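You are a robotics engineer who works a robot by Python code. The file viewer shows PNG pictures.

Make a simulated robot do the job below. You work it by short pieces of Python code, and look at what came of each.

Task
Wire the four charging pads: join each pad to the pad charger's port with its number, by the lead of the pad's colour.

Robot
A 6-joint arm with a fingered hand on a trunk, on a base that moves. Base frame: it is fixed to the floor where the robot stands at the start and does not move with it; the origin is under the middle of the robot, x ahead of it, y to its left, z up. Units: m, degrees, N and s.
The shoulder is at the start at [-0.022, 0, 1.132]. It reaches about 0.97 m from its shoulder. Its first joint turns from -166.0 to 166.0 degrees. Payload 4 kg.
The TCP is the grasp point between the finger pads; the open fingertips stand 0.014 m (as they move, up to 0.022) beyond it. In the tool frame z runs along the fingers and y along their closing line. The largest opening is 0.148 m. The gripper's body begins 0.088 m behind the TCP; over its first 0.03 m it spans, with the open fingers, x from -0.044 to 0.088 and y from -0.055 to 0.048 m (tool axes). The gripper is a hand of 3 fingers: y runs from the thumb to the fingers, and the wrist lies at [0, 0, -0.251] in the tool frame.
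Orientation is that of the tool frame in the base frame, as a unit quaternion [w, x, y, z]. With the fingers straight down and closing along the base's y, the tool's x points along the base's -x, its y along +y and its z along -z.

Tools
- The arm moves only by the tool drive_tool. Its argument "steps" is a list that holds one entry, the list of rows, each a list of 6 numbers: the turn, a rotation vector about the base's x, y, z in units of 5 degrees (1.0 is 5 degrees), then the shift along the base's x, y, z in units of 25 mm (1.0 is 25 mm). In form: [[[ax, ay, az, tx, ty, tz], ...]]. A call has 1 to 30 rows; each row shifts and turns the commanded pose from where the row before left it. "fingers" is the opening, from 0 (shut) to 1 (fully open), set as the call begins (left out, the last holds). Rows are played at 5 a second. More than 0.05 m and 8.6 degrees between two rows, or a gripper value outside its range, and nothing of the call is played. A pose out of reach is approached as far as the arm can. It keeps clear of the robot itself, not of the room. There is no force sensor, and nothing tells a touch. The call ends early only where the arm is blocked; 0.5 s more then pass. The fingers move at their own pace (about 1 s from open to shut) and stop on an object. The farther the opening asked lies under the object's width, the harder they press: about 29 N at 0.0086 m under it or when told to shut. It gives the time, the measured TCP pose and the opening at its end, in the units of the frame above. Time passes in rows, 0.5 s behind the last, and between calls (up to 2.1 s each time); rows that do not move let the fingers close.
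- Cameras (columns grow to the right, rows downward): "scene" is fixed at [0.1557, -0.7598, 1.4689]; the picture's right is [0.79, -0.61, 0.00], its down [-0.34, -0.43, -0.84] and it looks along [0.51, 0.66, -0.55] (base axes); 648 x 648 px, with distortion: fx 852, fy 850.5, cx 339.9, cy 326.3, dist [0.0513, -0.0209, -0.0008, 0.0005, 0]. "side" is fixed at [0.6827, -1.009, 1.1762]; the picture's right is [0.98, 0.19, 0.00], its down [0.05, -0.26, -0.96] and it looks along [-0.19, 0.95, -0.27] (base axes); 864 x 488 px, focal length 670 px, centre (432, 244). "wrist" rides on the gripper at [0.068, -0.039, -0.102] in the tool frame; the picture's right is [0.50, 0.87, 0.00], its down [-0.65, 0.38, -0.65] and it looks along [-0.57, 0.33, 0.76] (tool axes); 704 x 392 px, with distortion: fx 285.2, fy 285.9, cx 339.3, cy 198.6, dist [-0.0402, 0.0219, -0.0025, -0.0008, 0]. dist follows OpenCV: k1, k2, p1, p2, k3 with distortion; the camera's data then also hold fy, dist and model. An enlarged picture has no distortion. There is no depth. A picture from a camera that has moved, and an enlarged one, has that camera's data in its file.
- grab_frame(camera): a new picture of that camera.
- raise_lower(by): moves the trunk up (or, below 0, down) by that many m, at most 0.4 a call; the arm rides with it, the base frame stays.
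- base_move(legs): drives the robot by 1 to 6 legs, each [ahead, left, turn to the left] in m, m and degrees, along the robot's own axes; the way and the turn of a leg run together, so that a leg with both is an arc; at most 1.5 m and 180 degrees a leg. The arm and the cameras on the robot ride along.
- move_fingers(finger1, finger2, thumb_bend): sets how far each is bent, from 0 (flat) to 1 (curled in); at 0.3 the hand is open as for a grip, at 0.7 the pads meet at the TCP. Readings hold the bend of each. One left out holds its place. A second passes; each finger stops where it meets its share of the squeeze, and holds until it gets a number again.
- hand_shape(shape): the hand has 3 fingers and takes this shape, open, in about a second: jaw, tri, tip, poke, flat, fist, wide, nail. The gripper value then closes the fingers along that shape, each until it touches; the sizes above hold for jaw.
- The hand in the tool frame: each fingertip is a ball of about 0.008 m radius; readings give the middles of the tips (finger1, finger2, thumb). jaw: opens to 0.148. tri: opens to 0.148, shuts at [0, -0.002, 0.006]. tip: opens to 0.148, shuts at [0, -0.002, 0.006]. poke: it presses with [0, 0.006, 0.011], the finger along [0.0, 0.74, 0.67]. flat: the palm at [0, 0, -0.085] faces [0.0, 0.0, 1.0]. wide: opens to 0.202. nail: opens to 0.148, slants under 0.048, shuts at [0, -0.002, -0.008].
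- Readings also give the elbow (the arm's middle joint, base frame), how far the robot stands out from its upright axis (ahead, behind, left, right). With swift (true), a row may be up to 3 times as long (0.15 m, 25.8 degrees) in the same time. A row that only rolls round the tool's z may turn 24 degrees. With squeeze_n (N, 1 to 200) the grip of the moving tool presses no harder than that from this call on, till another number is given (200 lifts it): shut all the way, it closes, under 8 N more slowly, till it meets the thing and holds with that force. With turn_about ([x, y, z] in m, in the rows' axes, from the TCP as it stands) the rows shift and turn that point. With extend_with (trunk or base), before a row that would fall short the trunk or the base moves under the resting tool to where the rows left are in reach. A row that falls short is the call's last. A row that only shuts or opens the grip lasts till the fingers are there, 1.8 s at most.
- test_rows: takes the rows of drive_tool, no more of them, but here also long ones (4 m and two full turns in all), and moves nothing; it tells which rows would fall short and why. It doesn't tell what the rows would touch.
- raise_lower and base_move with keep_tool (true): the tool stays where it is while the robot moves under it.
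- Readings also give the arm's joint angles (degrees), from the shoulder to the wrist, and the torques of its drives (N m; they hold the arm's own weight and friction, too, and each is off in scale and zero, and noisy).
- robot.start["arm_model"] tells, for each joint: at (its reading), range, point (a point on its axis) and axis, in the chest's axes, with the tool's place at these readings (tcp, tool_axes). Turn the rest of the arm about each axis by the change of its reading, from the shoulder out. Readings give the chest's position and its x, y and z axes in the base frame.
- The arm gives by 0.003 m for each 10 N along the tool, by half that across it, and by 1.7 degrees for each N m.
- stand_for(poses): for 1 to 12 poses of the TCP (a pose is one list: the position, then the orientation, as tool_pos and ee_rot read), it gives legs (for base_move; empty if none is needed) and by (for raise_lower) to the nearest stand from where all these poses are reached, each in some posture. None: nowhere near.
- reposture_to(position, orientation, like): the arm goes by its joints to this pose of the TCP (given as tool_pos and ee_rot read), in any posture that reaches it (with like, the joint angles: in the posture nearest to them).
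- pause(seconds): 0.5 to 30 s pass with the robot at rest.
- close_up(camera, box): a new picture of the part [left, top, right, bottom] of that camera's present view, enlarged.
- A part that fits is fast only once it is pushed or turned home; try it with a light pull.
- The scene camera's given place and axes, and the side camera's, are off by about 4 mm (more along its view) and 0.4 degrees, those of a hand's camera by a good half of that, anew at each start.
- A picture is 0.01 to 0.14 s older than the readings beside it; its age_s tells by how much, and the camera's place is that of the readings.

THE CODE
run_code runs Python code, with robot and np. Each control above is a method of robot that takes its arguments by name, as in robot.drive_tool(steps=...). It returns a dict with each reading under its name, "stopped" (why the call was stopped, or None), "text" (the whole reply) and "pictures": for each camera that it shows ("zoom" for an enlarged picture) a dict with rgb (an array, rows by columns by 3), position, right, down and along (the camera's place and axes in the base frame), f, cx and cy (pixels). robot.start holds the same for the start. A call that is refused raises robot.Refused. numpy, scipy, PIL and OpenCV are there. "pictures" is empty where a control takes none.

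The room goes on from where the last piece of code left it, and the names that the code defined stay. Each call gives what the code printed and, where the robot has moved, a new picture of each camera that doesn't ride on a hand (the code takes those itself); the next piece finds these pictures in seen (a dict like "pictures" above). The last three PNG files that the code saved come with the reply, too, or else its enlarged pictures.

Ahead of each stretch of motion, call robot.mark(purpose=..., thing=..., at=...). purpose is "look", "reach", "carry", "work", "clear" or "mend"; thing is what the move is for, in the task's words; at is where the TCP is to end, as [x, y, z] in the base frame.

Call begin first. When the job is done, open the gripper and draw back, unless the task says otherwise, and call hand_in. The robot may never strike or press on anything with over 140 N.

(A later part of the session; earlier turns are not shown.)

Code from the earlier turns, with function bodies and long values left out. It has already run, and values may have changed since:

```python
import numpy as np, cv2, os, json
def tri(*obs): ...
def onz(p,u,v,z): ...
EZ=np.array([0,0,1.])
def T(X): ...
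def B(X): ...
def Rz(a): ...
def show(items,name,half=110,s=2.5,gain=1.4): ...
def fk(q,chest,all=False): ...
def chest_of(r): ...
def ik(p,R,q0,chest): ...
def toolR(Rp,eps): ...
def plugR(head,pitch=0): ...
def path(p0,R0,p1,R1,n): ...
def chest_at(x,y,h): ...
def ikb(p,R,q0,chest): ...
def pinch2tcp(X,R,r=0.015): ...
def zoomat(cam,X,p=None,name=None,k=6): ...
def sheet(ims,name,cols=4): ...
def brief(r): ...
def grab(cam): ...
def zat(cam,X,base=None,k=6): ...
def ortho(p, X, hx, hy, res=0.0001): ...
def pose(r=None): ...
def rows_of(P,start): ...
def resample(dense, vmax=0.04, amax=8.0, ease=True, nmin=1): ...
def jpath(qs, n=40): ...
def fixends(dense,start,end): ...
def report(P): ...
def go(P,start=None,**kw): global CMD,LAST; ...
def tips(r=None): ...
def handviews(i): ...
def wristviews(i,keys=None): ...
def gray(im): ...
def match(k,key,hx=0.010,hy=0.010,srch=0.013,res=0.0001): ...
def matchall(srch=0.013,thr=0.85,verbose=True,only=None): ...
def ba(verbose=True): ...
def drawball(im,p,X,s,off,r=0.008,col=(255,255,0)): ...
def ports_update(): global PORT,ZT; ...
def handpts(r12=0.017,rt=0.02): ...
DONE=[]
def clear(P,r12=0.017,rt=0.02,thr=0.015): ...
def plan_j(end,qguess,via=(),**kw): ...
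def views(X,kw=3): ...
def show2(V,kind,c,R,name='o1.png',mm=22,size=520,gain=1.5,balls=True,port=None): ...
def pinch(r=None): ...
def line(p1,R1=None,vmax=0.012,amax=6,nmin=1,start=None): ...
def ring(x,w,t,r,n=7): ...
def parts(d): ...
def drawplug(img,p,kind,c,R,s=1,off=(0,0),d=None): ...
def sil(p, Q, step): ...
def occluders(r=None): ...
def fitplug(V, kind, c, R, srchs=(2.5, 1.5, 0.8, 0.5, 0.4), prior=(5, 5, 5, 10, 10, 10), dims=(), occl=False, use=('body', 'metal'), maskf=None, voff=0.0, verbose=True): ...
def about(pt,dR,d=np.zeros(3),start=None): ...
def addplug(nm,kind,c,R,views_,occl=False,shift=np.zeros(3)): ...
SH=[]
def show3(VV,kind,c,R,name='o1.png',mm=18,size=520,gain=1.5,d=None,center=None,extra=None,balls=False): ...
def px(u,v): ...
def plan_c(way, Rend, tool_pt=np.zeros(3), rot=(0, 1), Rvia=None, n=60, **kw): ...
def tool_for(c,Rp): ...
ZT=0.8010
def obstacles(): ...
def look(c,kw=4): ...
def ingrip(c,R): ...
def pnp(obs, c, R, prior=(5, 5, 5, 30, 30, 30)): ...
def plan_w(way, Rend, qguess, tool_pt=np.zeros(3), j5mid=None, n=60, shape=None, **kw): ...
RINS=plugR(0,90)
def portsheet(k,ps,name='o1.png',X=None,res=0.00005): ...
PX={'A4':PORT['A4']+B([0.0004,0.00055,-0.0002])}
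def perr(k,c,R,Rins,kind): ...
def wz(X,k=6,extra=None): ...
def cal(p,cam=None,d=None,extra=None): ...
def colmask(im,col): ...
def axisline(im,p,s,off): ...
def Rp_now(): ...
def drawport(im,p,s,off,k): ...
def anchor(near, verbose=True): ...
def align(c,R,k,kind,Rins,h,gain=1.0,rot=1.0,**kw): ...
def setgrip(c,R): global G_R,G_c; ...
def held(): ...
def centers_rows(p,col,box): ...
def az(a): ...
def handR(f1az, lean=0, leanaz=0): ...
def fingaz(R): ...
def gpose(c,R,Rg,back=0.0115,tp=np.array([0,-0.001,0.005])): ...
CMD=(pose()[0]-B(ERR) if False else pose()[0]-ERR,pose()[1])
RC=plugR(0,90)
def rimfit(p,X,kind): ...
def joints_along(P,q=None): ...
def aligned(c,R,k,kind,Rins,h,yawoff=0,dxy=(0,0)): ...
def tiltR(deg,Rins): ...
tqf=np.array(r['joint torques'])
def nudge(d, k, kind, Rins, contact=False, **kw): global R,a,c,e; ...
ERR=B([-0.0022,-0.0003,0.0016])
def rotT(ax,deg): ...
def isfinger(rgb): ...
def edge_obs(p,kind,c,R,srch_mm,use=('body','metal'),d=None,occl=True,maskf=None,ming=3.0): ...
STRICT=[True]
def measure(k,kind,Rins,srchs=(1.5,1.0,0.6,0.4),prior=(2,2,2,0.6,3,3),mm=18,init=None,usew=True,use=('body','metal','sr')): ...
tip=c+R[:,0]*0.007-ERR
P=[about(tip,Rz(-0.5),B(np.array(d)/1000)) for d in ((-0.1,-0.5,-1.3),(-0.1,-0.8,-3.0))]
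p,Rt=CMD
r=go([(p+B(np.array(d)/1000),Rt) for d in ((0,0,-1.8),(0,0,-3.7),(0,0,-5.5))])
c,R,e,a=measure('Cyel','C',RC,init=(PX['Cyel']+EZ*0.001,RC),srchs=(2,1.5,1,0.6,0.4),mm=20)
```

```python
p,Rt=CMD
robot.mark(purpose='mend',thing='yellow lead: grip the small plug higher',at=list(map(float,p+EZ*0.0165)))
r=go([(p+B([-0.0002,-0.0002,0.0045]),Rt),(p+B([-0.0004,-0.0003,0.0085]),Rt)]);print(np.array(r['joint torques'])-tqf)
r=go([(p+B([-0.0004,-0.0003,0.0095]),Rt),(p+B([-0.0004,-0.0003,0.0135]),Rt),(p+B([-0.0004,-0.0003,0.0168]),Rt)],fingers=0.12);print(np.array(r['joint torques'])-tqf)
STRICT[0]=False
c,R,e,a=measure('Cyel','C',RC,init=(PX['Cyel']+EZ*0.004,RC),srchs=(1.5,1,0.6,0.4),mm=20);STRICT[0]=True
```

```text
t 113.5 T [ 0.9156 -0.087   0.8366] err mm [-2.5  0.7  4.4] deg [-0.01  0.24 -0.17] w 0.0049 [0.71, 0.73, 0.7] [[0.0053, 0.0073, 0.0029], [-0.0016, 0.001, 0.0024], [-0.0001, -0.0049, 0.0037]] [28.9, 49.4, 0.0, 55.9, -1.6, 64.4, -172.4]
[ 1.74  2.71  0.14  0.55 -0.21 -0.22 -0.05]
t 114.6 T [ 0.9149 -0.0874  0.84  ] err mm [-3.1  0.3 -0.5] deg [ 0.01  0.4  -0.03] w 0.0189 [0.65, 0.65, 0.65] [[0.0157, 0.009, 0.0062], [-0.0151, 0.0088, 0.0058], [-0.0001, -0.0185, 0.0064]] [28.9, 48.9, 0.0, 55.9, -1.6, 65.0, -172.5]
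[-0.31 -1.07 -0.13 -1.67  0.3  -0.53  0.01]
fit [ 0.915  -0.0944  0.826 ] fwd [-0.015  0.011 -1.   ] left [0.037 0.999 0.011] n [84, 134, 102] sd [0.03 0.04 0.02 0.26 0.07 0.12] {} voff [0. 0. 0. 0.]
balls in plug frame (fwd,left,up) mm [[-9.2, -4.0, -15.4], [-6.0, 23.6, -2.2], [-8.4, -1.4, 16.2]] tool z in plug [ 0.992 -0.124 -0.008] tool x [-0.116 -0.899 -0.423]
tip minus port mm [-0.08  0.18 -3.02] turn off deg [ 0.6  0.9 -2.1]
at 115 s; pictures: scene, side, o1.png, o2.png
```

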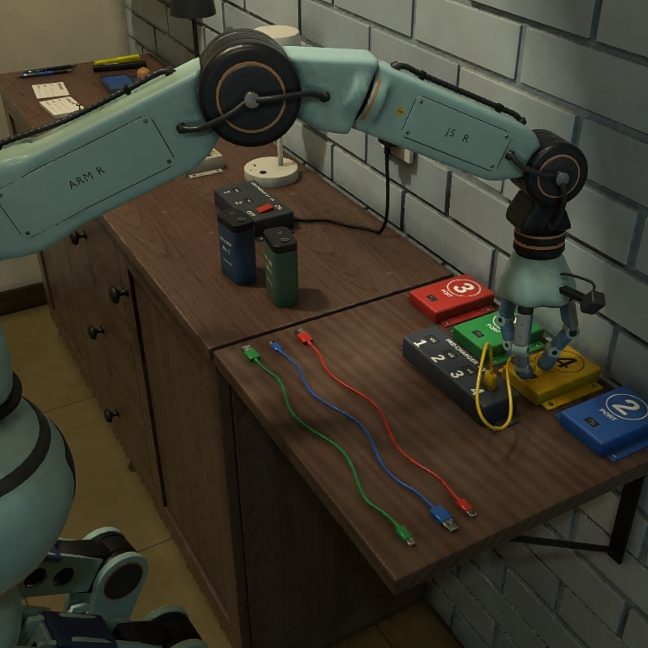

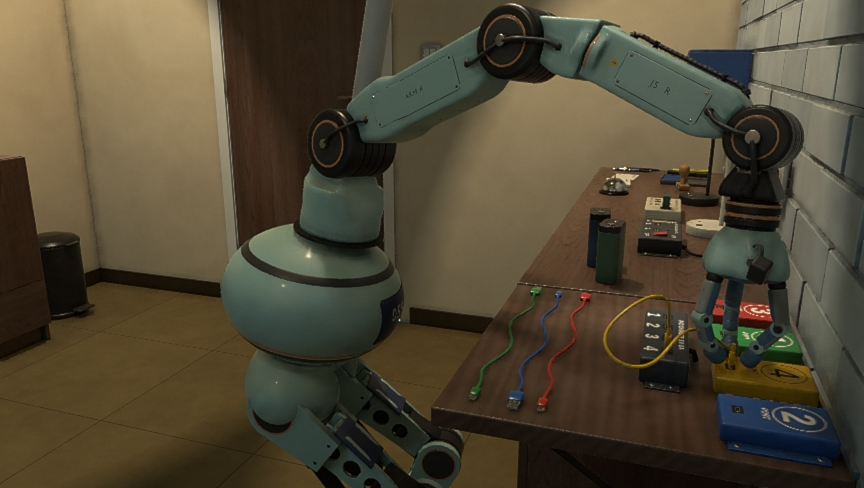

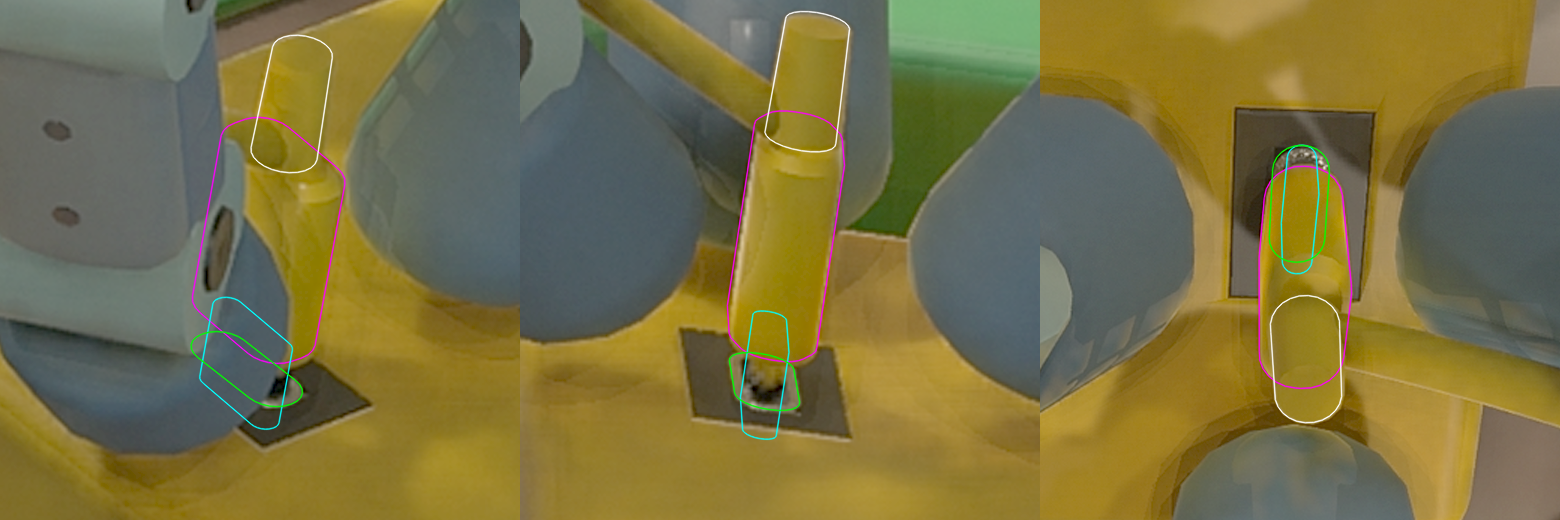

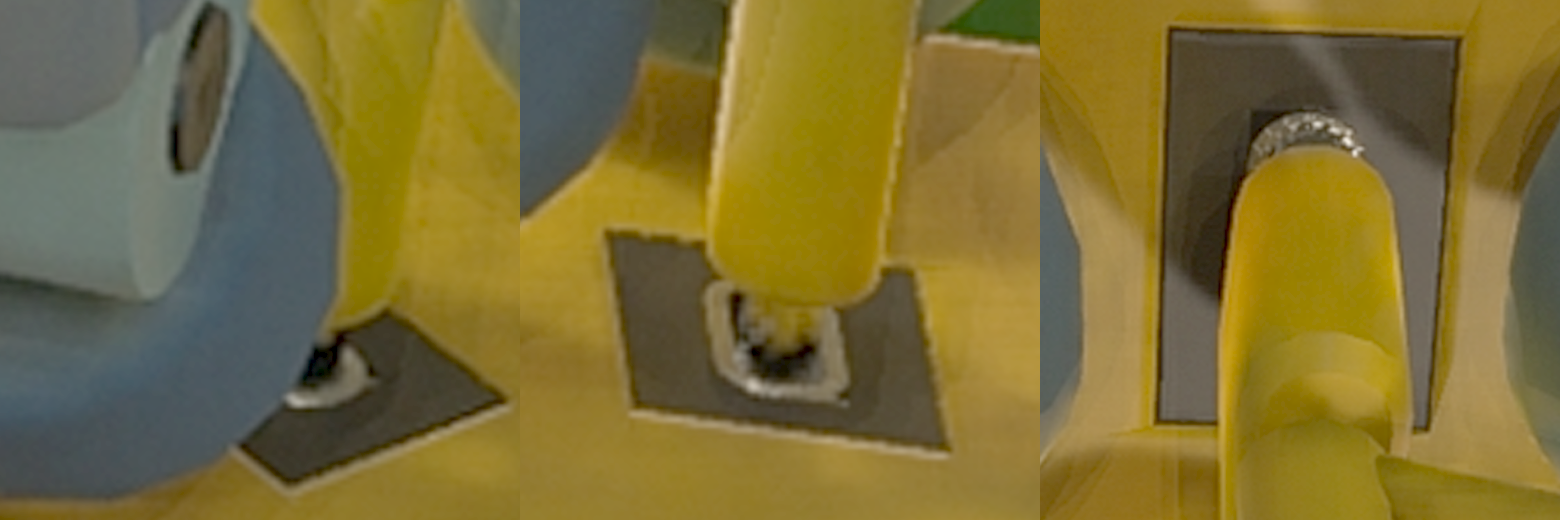

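```python
p,Rt=CMD
r=go([(p+B([0.0002,-0.0012,0.0035]),Rt)]);ingrip(c,R)
r=go([CMD],fingers=0,squeeze_n=16);ingrip(c,R);tqf=np.array(r['joint torques'])
p,Rt=CMD
robot.mark(purpose='work',thing='yellow lead: push small plug home',at=list(map(float,p-EZ*0.009)))
r=go([(p-EZ*d/1000,Rt) for d in (2.5,5,7.5,9.5)]);print(np.array(r['joint torques'])-tqf)
c,R,e,a=measure('Cyel','C',RC,init=(PX['Cyel']+EZ*0.0015,RC),srchs=(2,1.5,1,0.6,0.4),mm=20)
```

```text
t 115.3 T [ 0.9162 -0.0891  0.8445] err mm [-2.1 -0.2  0.5] deg [ 0.01  0.4  -0.03] w 0.0177 [0.65, 0.65, 0.65] [[0.0146, 0.0073, 0.0064], [-0.0151, 0.0088, 0.0058], [-0.0003, -0.0168, 0.006]] [29.1, 48.8, 0.0, 55.5, -1.6, 65.5, -172.6]
balls in plug frame (fwd,left,up) mm [[-13.5, -5.3, -12.2], [-10.5, 22.1, -1.0], [-13.2, -2.0, 16.0]] tool z in plug [ 0.992 -0.124 -0.008] tool x [-0.116 -0.899 -0.423]
t 116.5 T [ 0.9161 -0.0888  0.8445] err mm [-2.1  0.1  0.5] deg [ 0.01  0.4  -0.03] w 0.0025 [0.67, 0.7, 0.69] [[0.0114, 0.0068, 0.0062], [-0.0053, 0.0046, 0.0069], [0.0, -0.0102, 0.0063]] [29.1, 48.8, 0.0, 55.5, -1.6, 65.5, -172.6]
balls in plug frame (fwd,left,up) mm [[-13.3, -2.3, -10.4], [-10.8, 11.7, -1.4], [-12.7, 0.8, 9.8]] tool z in plug [ 0.992 -0.124 -0.008] tool x [-0.116 -0.899 -0.423]
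t 117.7 T [ 0.9161 -0.0887  0.8419] err mm [-2.1  0.2  7.4] deg [-0.23 -0.05 -0.  ] w 0.0028 [0.69, 0.72, 0.69] [[0.0068, 0.0061, 0.0062], [-0.0059, 0.0026, 0.0042], [0.0001, -0.0072, 0.0051]] [29.0, 49.1, 0.0, 55.5, -1.6, 65.0, -172.6]
[-0.26  7.7  -0.09  4.13  0.03 -0.04  0.06]
fit [ 0.9148 -0.0943  0.8258] fwd [-0.01   0.006 -1.   ] left [0.009 1.    0.006] n [74, 62, 43] sd [0.03 0.04 0.03 0.5  0.09 0.12] {} voff [-0.  0.  0.  0.]
balls in plug frame (fwd,left,up) mm [[-10.4, 1.6, -7.4], [-11.1, 11.6, 1.4], [-11.4, 1.8, 7.5]] tool z in plug [ 0.992 -0.123 -0.008] tool x [-0.113 -0.887 -0.448]
tip minus port mm [-0.29  0.24 -3.25] turn off deg [ 0.3  0.6 -0.5]
at 118 s; pictures: scene, side, o1.png, o2.png
```

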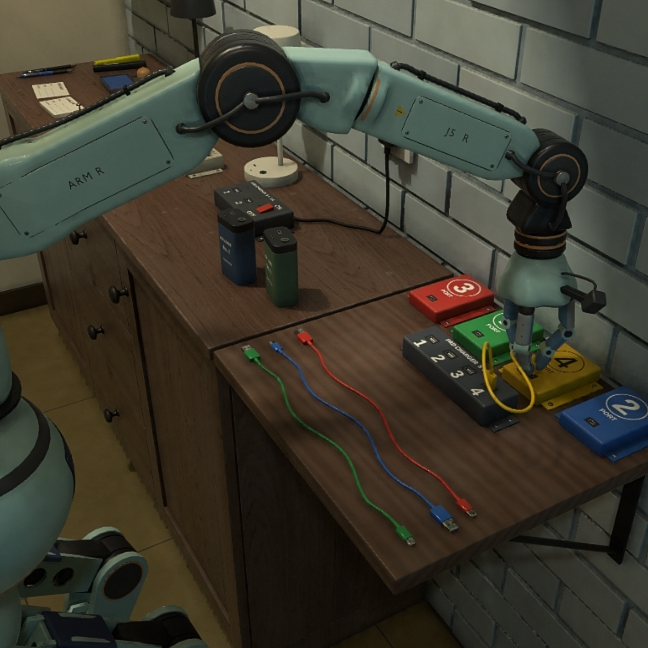

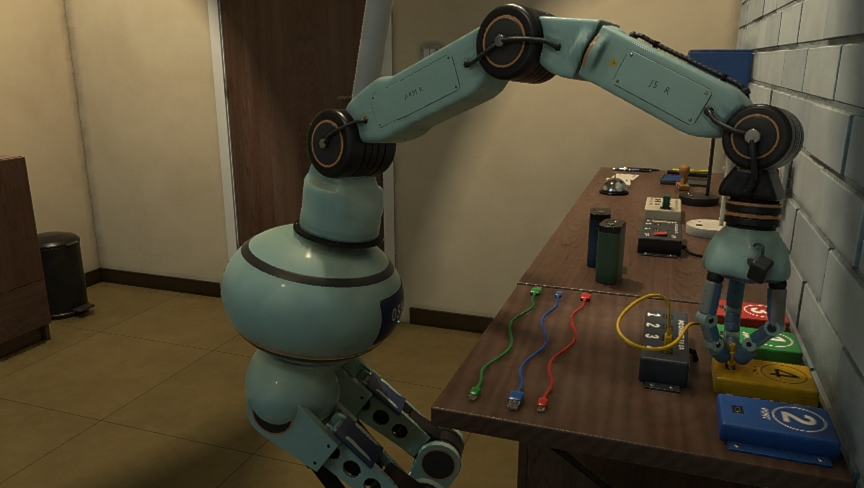

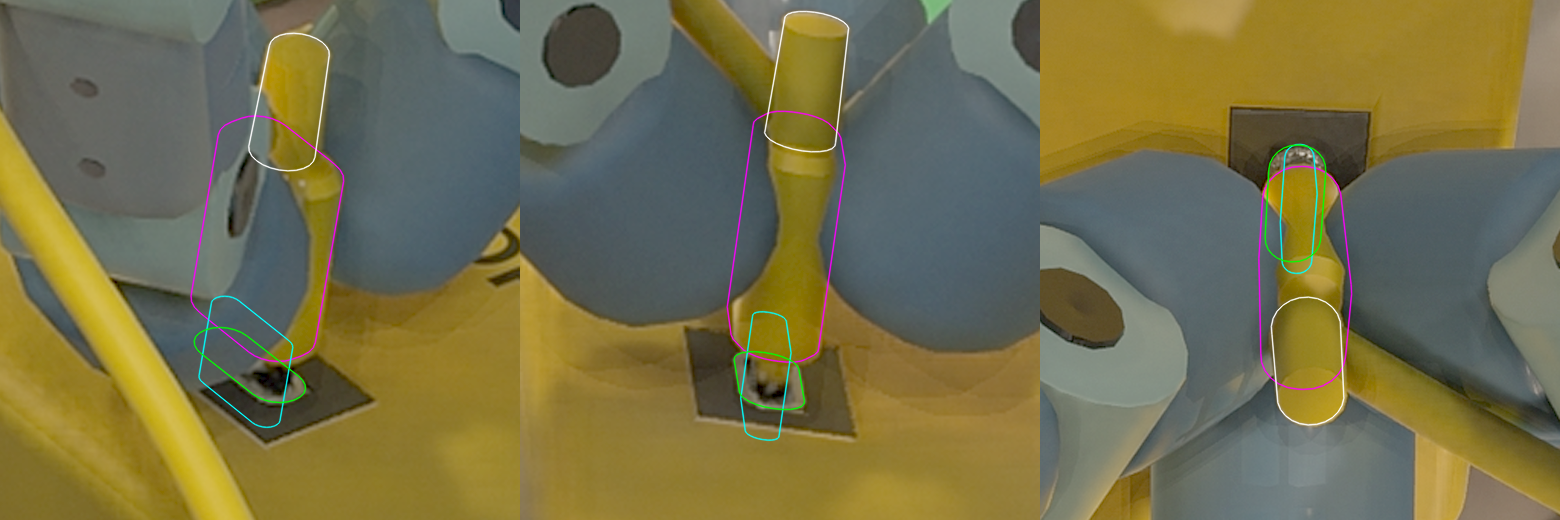

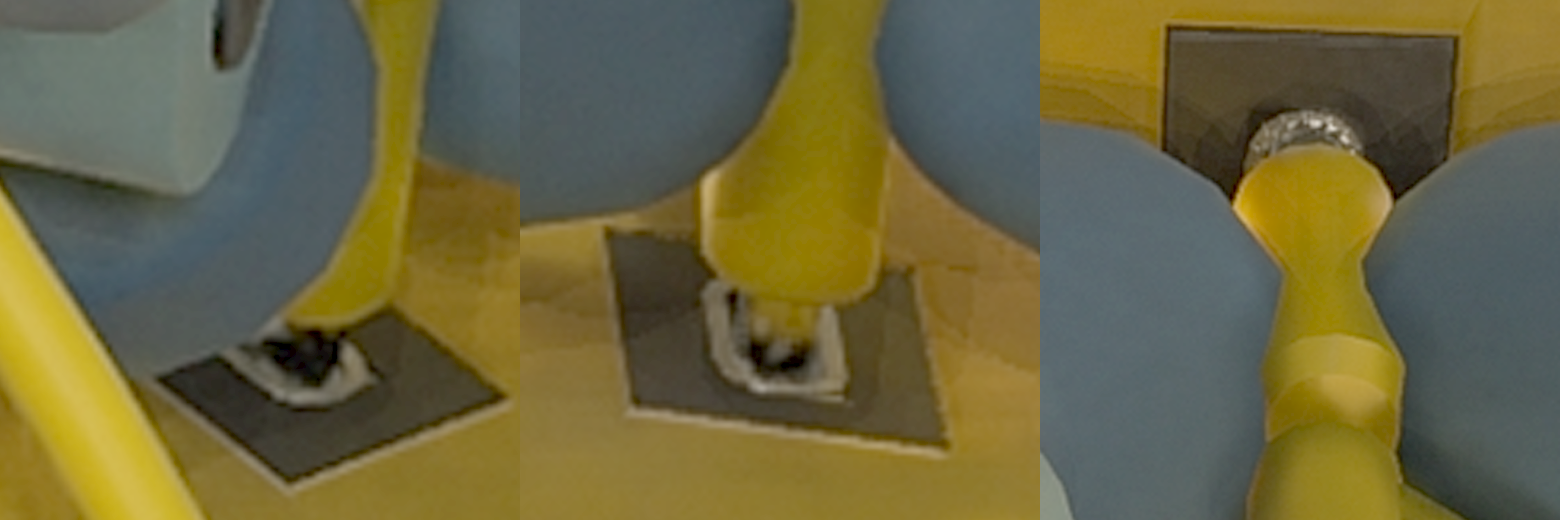

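```python
p,Rt=CMD
r=go([(p-EZ*d/1000,Rt) for d in (1.5,3.2)]);print(np.array(r['joint torques'])-tqf)
c,R,e,a=measure('Cyel','C',RC,init=(c-EZ*0.0012,RC),srchs=(2.5,1.5,1,0.6,0.4),mm=20)
```

```text
t 118.5 T [ 0.9162 -0.0885  0.8385] err mm [-2.1  0.4  7.2] deg [-0.23 -0.05 -0.  ] w 0.0027 [0.69, 0.72, 0.69] [[0.0068, 0.0061, 0.0062], [-0.0044, 0.0035, 0.0039], [0.0001, -0.0072, 0.0051]] [29.0, 49.4, 0.0, 55.6, -1.6, 64.5, -172.5]
[ 0.32  6.3  -0.02  3.53  0.03 -0.01  0.01]
fit [ 0.9147 -0.0944  0.8222] fwd [-0.019  0.015 -1.   ] left [0.006 1.    0.015] n [66, 45, 31] sd [0.03 0.07 0.05 0.57 0.13 0.2 ] {} voff [-0.  0.  0.  0.]
balls in plug frame (fwd,left,up) mm [[-10.6, 2.1, -7.4], [-11.7, 11.1, 0.0], [-11.7, 2.2, 7.5]] tool z in plug [ 0.991 -0.132  0.   ] tool x [-0.117 -0.884 -0.452]
tip minus port mm [-0.43  0.22 -6.85] turn off deg [ 0.8  1.1 -0.4]
at 119 s; pictures: scene, side, o1.png, o2.png
```

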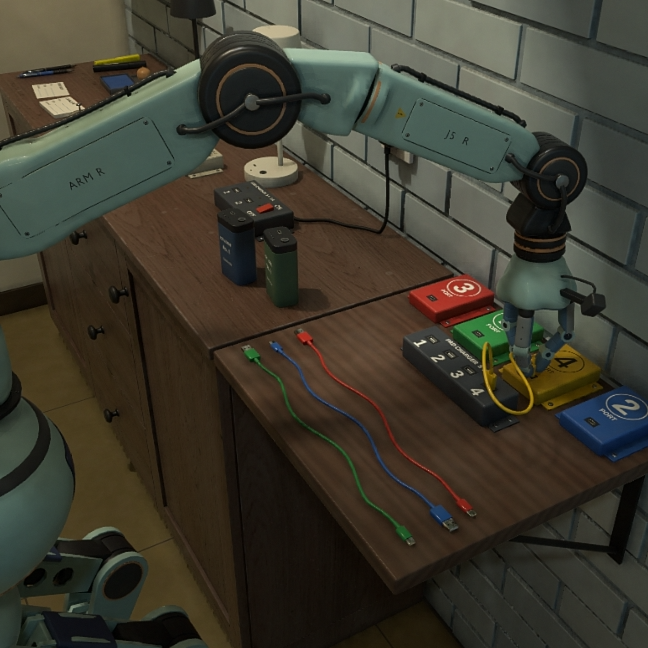

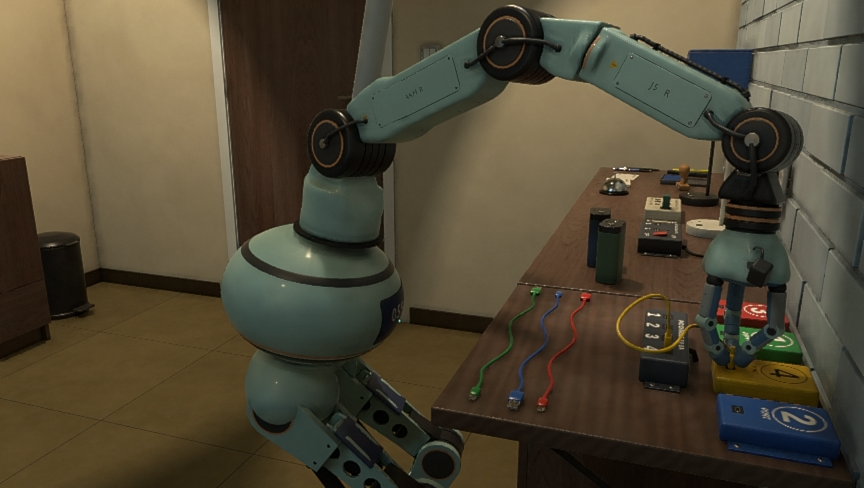

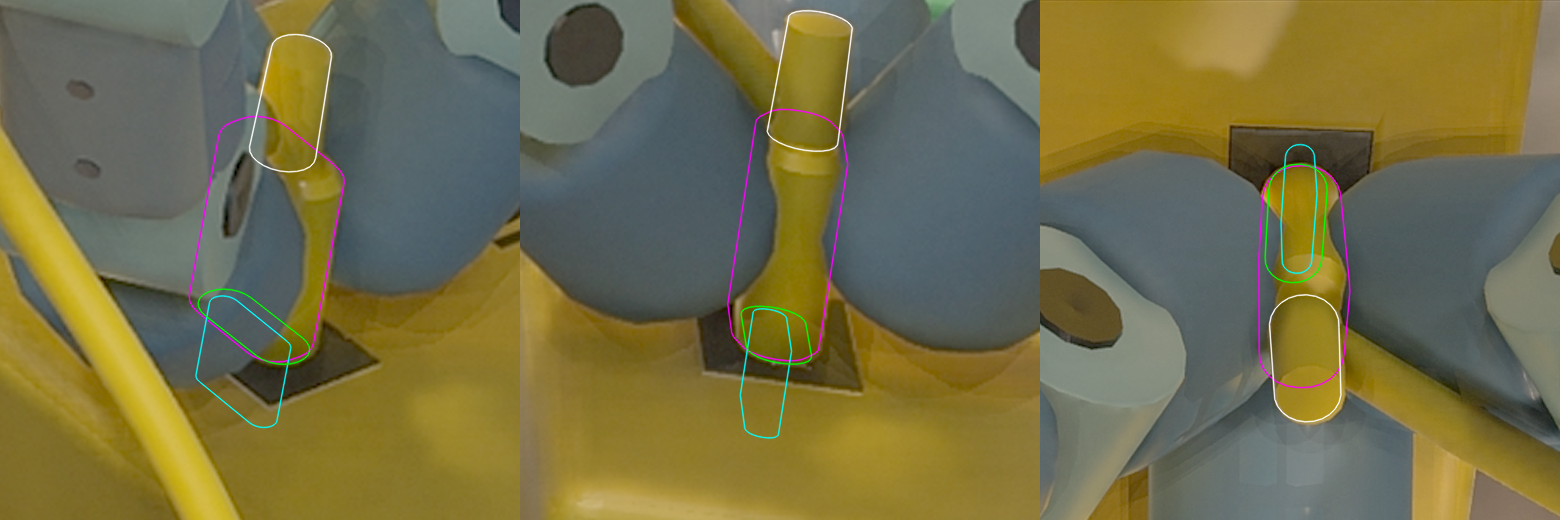

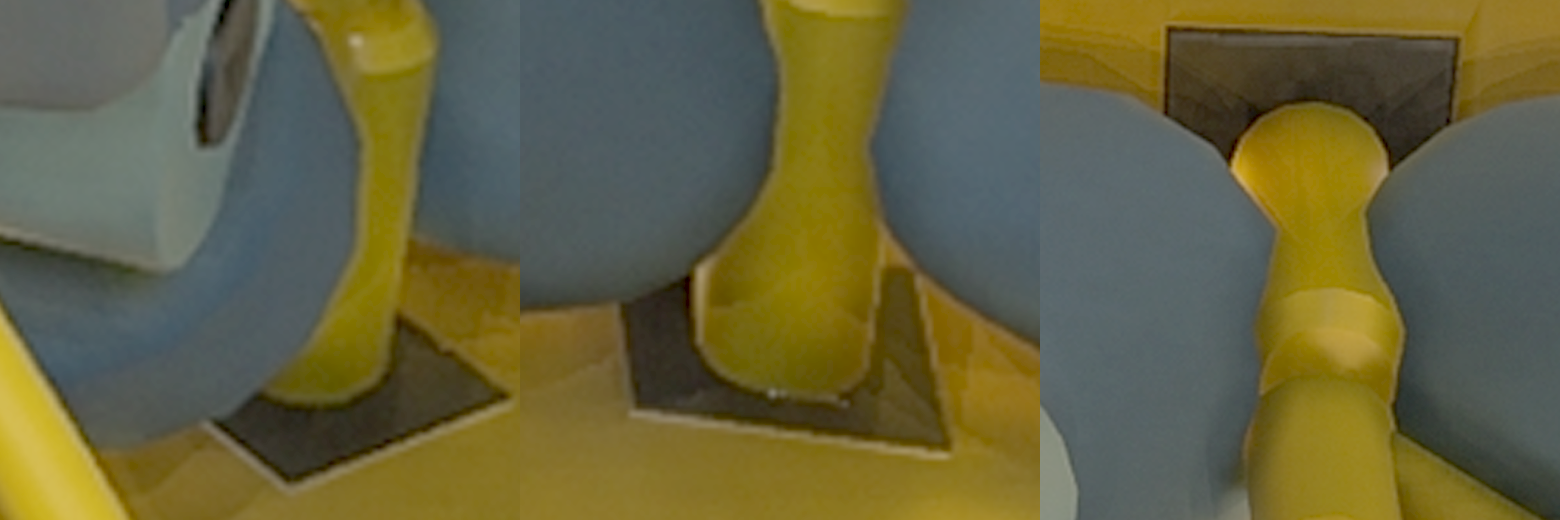

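```python
DONE.append('Cyel')
Xb=B([0.72,0.22,0.85])
V=[zat('scene',Xb,k=3.5),zat('side',Xb,k=4.5)]
show3(V,None,Xb,RINS,mm=110,size=800,center=Xb,gain=1.8)
cR0=B([0.7155,0.1555,ZT+0.0038]);VR=[zat('scene',cR0),zat('side',cR0)]
sh=list(SH)
STRICT[0]=False
cR,RR,d,VV=fitplug(VR,'A',cR0,plugR(90),srchs=(2.5,1.5,0.8,0.5),prior=(5,5,1,2,2,20));STRICT[0]=True
show3(VR,'A',cR,RR,mm=28,size=700,gain=1.9,name='o2.png');SH[:]=sh
```

```text
fit [0.7154 0.1574 0.8034] fwd [ 0.005  1.    -0.003] left [-1.     0.005  0.016] n [164, 138] sd [0.05 0.02 0.02 0.23 0.07 0.08] {} voff [ 0. -0.]
at 119 s; pictures: o1.png, o2.png
```

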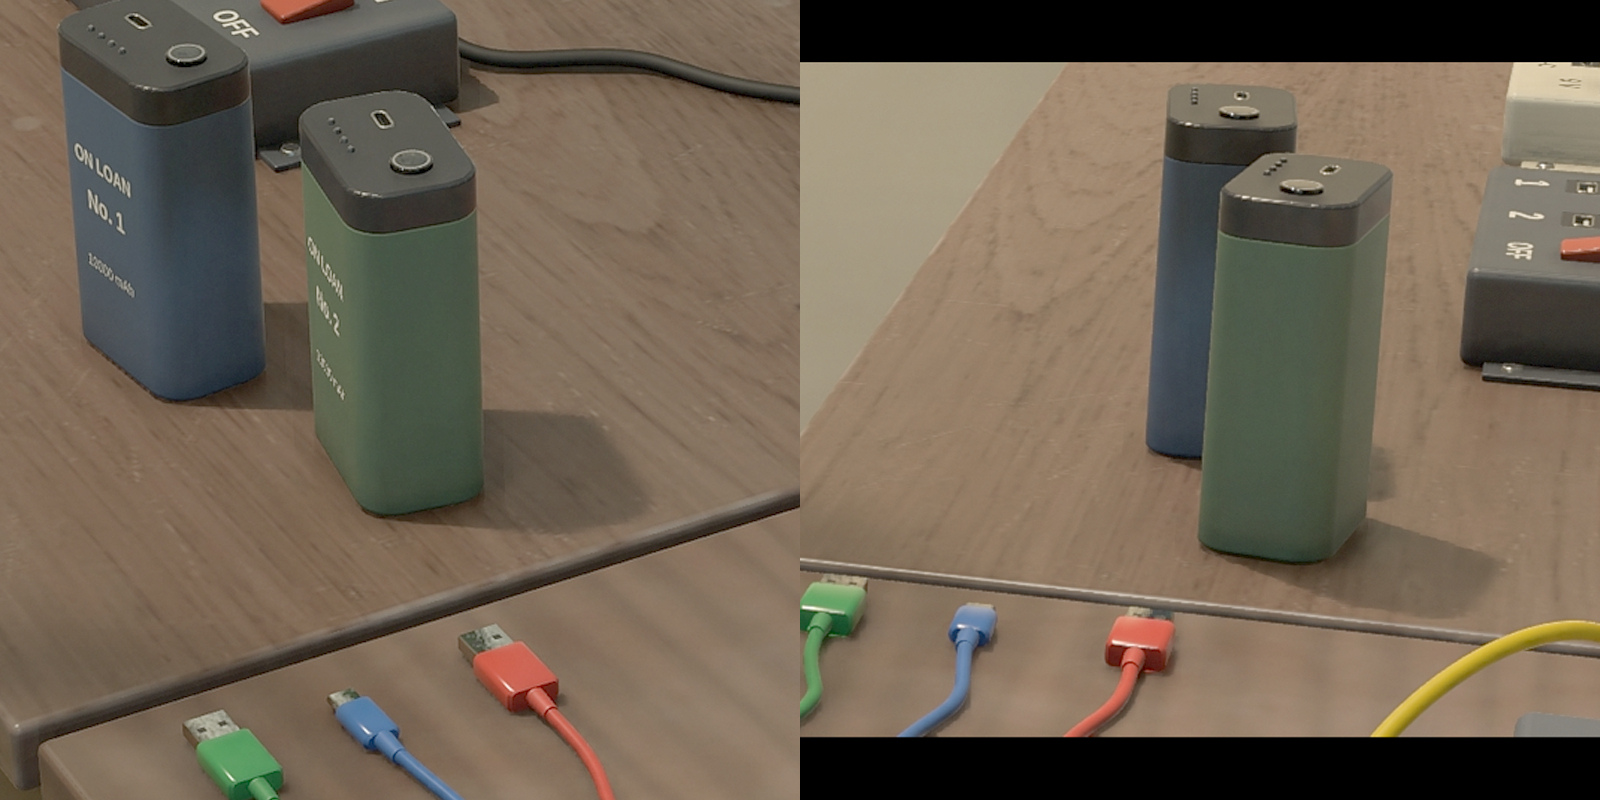

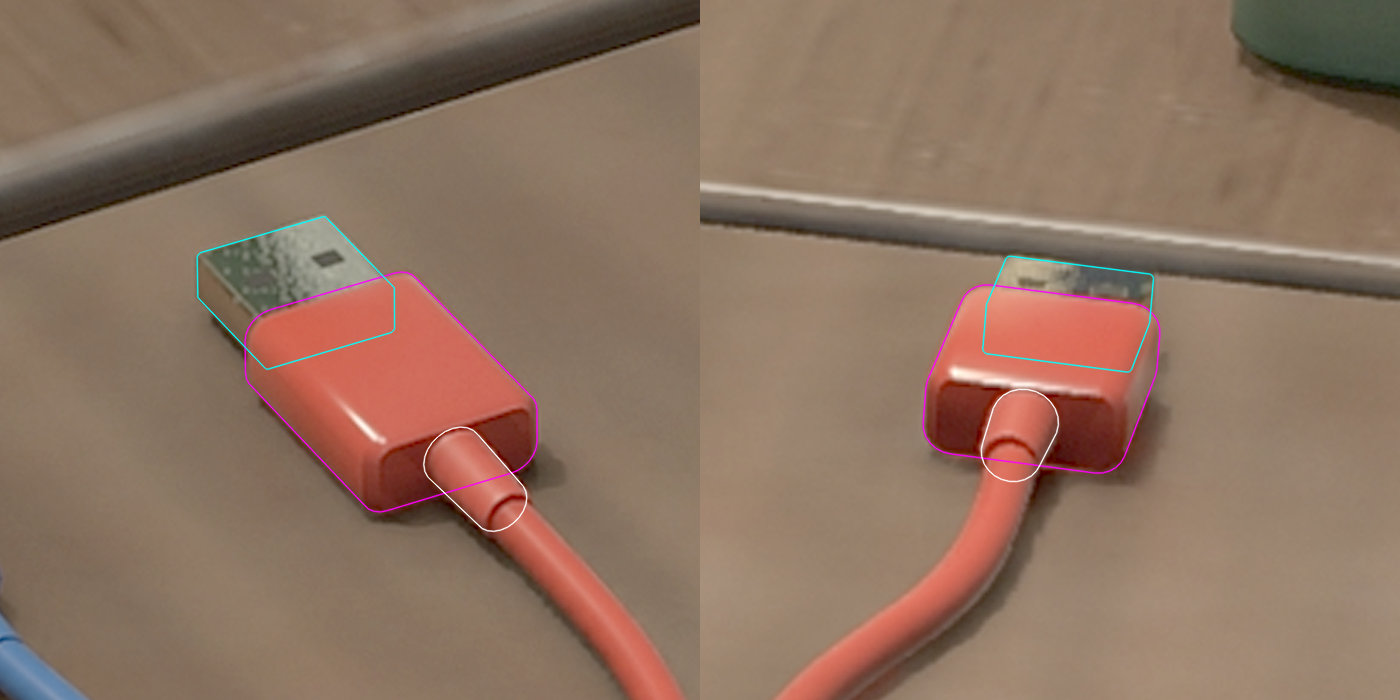

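```python
for uv in ((362,514),(484,494),(314,440),(165,400),(265,372),(84,340),(1200,548),(1330,561),(1366,518),(1148,448)):
    print(uv,np.round(T(onz(*px(*uv),0.7996)),4))
print(T(tri(px(411,160),px(1301,186))[0]),T(tri(px(186,53),px(1238,110))[0]))
# the three lying leads, seen from above
def topview(name='o1.png',res=0.0007):
    ims=[]
    for cam in ('scene','side'):
        p=grab(cam);ims.append(ortho(p,B([0.78,-0.03,ZT+0.002]),0.25,0.31,res))
    sheet([(255*(i/255.)**0.7).astype(np.uint8) for i in ims],name,2)
topview()
```

```text
(362, 514) [0.7188 0.2462 0.7996]
(484, 494) [0.7541 0.2385 0.7996]
(314, 440) [0.7249 0.2897 0.7996]
(165, 400) [0.6965 0.3324 0.7996]
(265, 372) [0.7294 0.3325 0.7996]
(84, 340) [0.69   0.3772 0.7996]
(1200, 548) [0.7205 0.2438 0.7996]
(1330, 561) [0.7561 0.2445 0.7996]
(1366, 518) [0.7627 0.2879 0.7996]
(1148, 448) [0.6948 0.336  0.7996]
[0.7403 0.2503 0.9054] [0.7141 0.3406 0.9058]
at 119 s; pictures: o1.png
```

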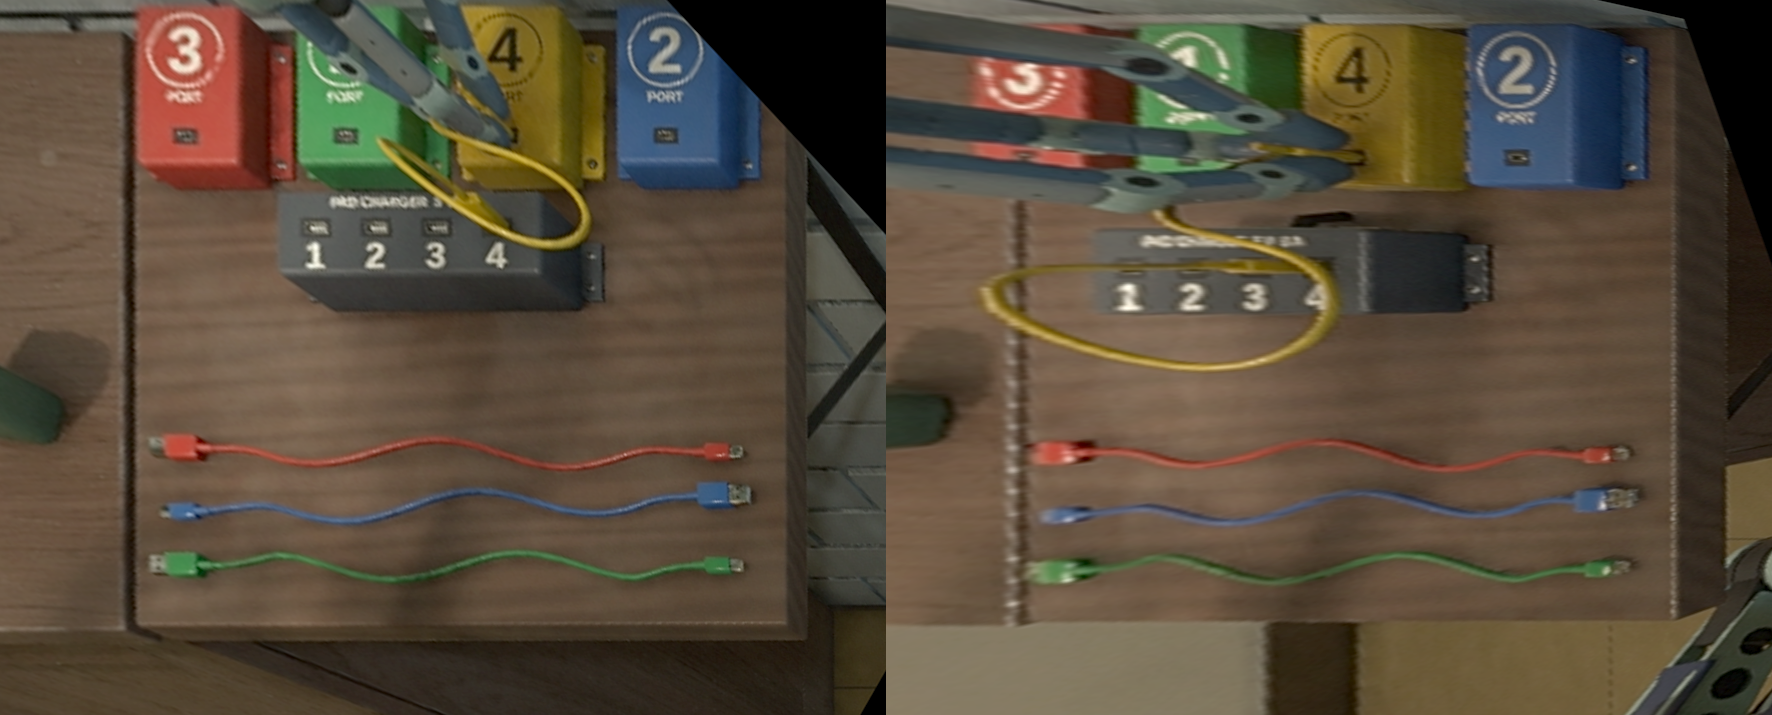

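```python
_obs0=globals().get('_obs0',obstacles)
def obstacles():
    O=_obs0();O['banks']=([0.716,0.236,ZT-0.01],[0.766,0.295,0.907]);O['bank2']=([0.688,0.327,ZT-0.01],[0.735,0.385,0.907]);return O
p,Rt=CMD
robot.mark(purpose='clear',thing='yellow lead: let go of the small plug',at=list(map(float,p+EZ*0.07)))
go([(p+EZ*0.003,Rt),(p+EZ*0.0058,Rt)])
p,Rt=CMD;Rn=handR(60)
P=plan_c([p+B([0,0.003,0.035]),B([0.895,-0.06,0.915]),B([0.81,0.04,0.925]),B([0.735,0.10,0.89]),B([0.716,0.122,0.855])],Rn,rot=(0.22,0.97),Rvia=[handR(135,3,120)],vmax=0.03,amax=8.3)
print(len(P));J=joints_along(P);print(J[:,5].round(),J[:,2].round());clear(P[2:],0.02,0.02,thr=0.025)
txt=robot.test_rows(steps=[rows_of(P,CMD)[:30]])['text'];print(txt[:100]);assert 'every row' in txt
robot.mark(purpose='reach',thing='red lead: large plug',at=list(map(float,cR-RR[:,0]*0.0105)))
go([CMD]+P,fingers=0.16)
```

```text
t 119.1 T [ 0.916  -0.0886  0.8386] err mm [-2.2  0.3  1.5] deg [-0.02  0.24 -0.12] w 0.0027 [0.69, 0.72, 0.69] [[0.0068, 0.0061, 0.0062], [-0.0044, 0.0035, 0.0039], [0.0001, -0.0072, 0.0051]] [29.1, 49.3, 0.0, 55.5, -1.6, 64.9, -172.6]
23
[-173. -173. -172. -164. -156. -148. -140. -131. -123. -114. -106.  -97.  -88.  -79.  -70.  -62.  -53.  -45.  -36.  -28.  -20.  -12.  -10.] [ 55.  55.  58.  61.  64.  67.  71.  75.  80.  84.  88.  92.  96.  99. 103. 106. 109. 111. 113. 115. 116. 118. 119.]
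clear: {}
every row is in reach
fingertips at the last pose, as now bent (base frame): [[0.732, 0.024, 0.85], 
t 125.0 T [0.7143 0.1224 0.8567] err mm [-1.7  0.4  1.7] deg [-0.24 -0.1  -0.03] w 0.0241 [0.64, 0.63, 0.63] [[0.0171, 0.0085, 0.0059], [-0.0179, 0.0105, 0.0063], [-0.0005, -0.0206, 0.006]] [15.2, 13.3, 0.0, 119.4, 4.4, 36.9, -10.3]
at 125 s; pictures: scene, side
```

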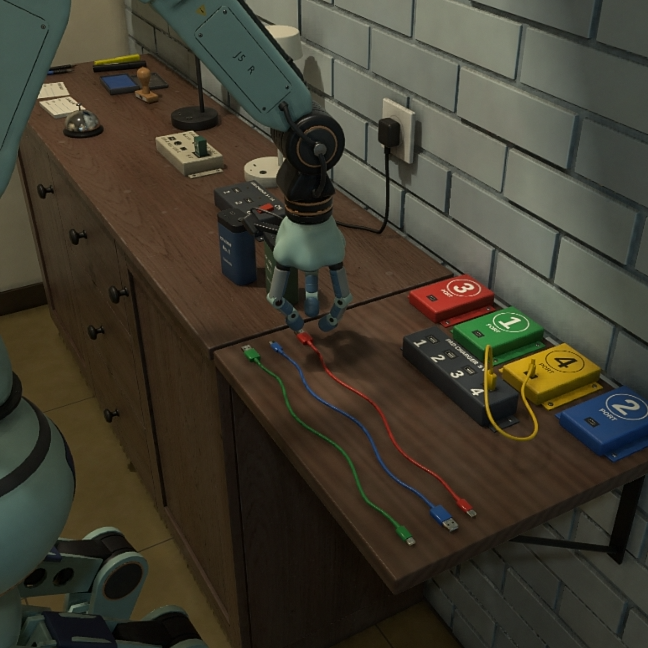

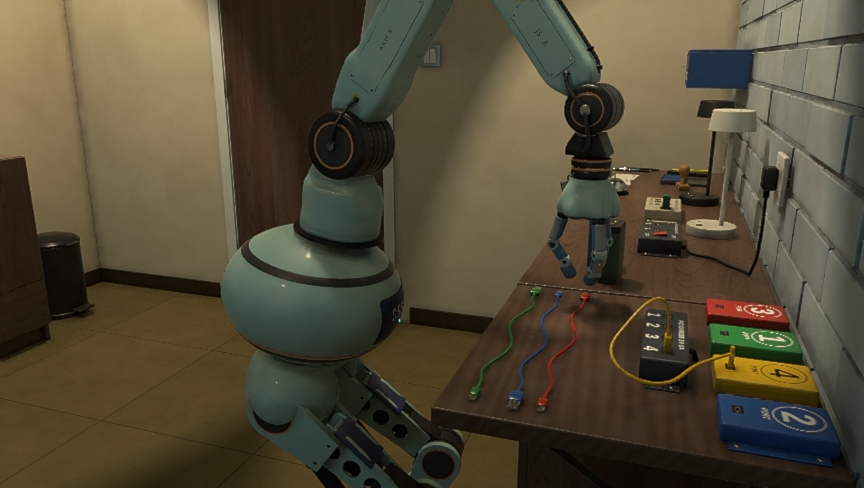

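```python
r=robot.hand_shape(shape='nail');LAST=r;print(r['text'][:420])
ERR=B([-0.002,0.0002,0.0013])
mid=cR-RR[:,0]*0.0105
g=mid.copy();g[2]=ZT+0.024;g=g-ERR
P=line(g,Rn,vmax=0.012)
go(P,fingers=0.18)
V=[zat('scene',mid,k=5),zat('side',mid,k=6),zat('wrist',mid,grab('wrist'),k=2)]
show3(V,'A',cR,RR,mm=50,size=640,center=mid+EZ*0.015,gain=1.8,balls=True)
```

```text
t: 125.9
tool_pos: [0.7242, 0.0187, 0.8567]
ee_rot: [0.002, 0.756, 0.654, -0.001]
width: 0.139
shape: nail
bend: [0.31, 0.3, 0.32]
fingertips: [[0.0693, 0.0401, 0.0059], [-0.0696, 0.0399, 0.006], [0.0, -0.081, 0.0061]]
joint angles: [15.2, 13.3, 0.0, 119.5, 4.4, 36.8, -10.4]
joint torques: [0.19, -14.14, -0.95, -4.62, 0.24, -0.05, -0.06]
elbow: [0.4962, 0.0913, 1.3594]
trunk travel left (down, up): [-0.182, 0.135]
ro
t 127.5 T [0.7143 0.1455 0.8245] err mm [-3.  -1.2  2.2] deg [-0.15 -0.17  0.22] w 0.0682 [0.59, 0.57, 0.48] [[0.0292, 0.0173, -0.0047], [-0.0305, 0.0186, -0.0029], [0.0003, -0.0484, 0.0061]] [11.6, 17.0, 0.0, 120.5, 3.7, 31.9, -6.4]
at 128 s; pictures: scene, side, o1.png
```

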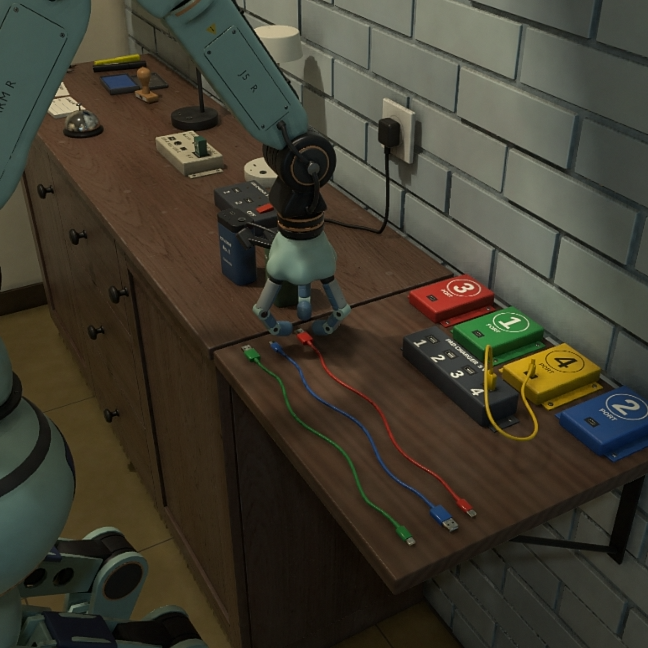

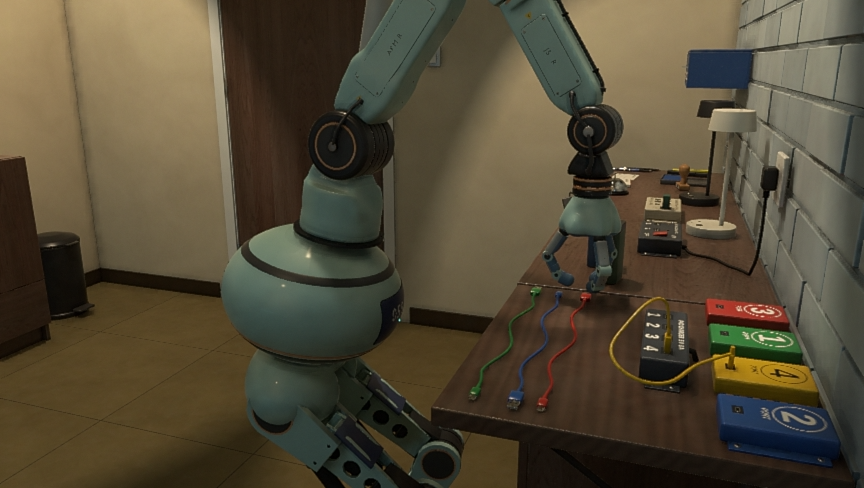

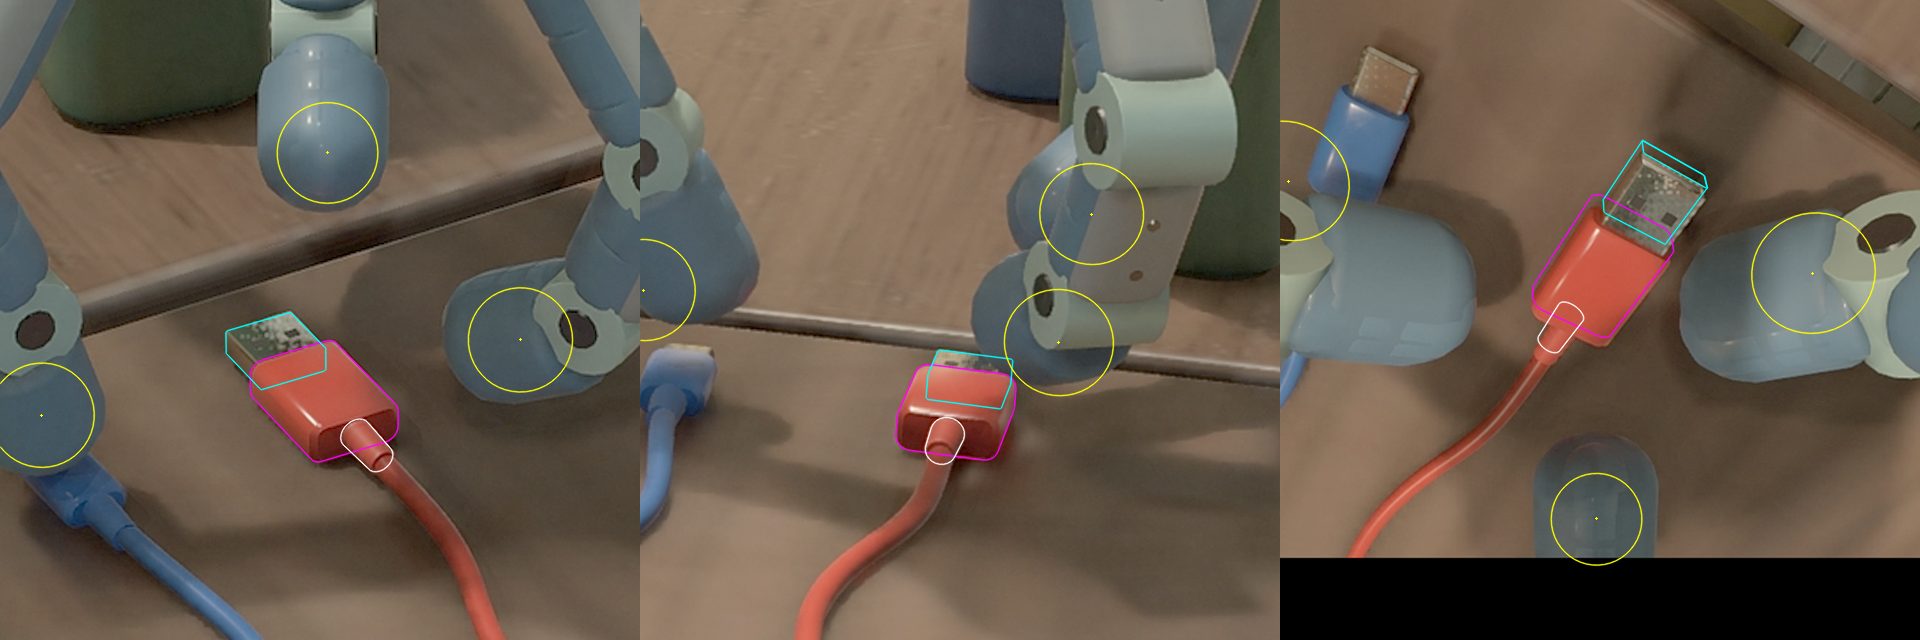

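```python
import re
def tipsnow():
    t=robot.test_rows(steps=[[[0,0,0,0,0,0]]])['text'];m=re.search(r'\[\[.*?\]\]',t);return np.array(eval(m.group(0)))
tn=tipsnow();print(T(tn),(tn-CMD[0])@CMD[1],T(mid))
V=[zat('scene',mid,k=5),zat('side',mid,k=6),zat('wrist',mid,grab('wrist'),k=2)]
show3(V,'A',cR,RR,mm=50,size=640,center=mid+EZ*0.015,gain=1.8,extra=lambda im,p,s,off:[drawball(im,p,t,s,off) for t in tn])
```

```text
[[0.7259 0.1649 0.832 ]
 [0.7262 0.1275 0.832 ]
 [0.6891 0.1464 0.832 ]] [[ 0.0181  0.0085 -0.0097]
 [-0.0192  0.0089 -0.0097]
 [-0.0003 -0.0282 -0.0097]] [0.7154 0.1469 0.8034]
at 128 s; pictures: scene, side, o1.png
```

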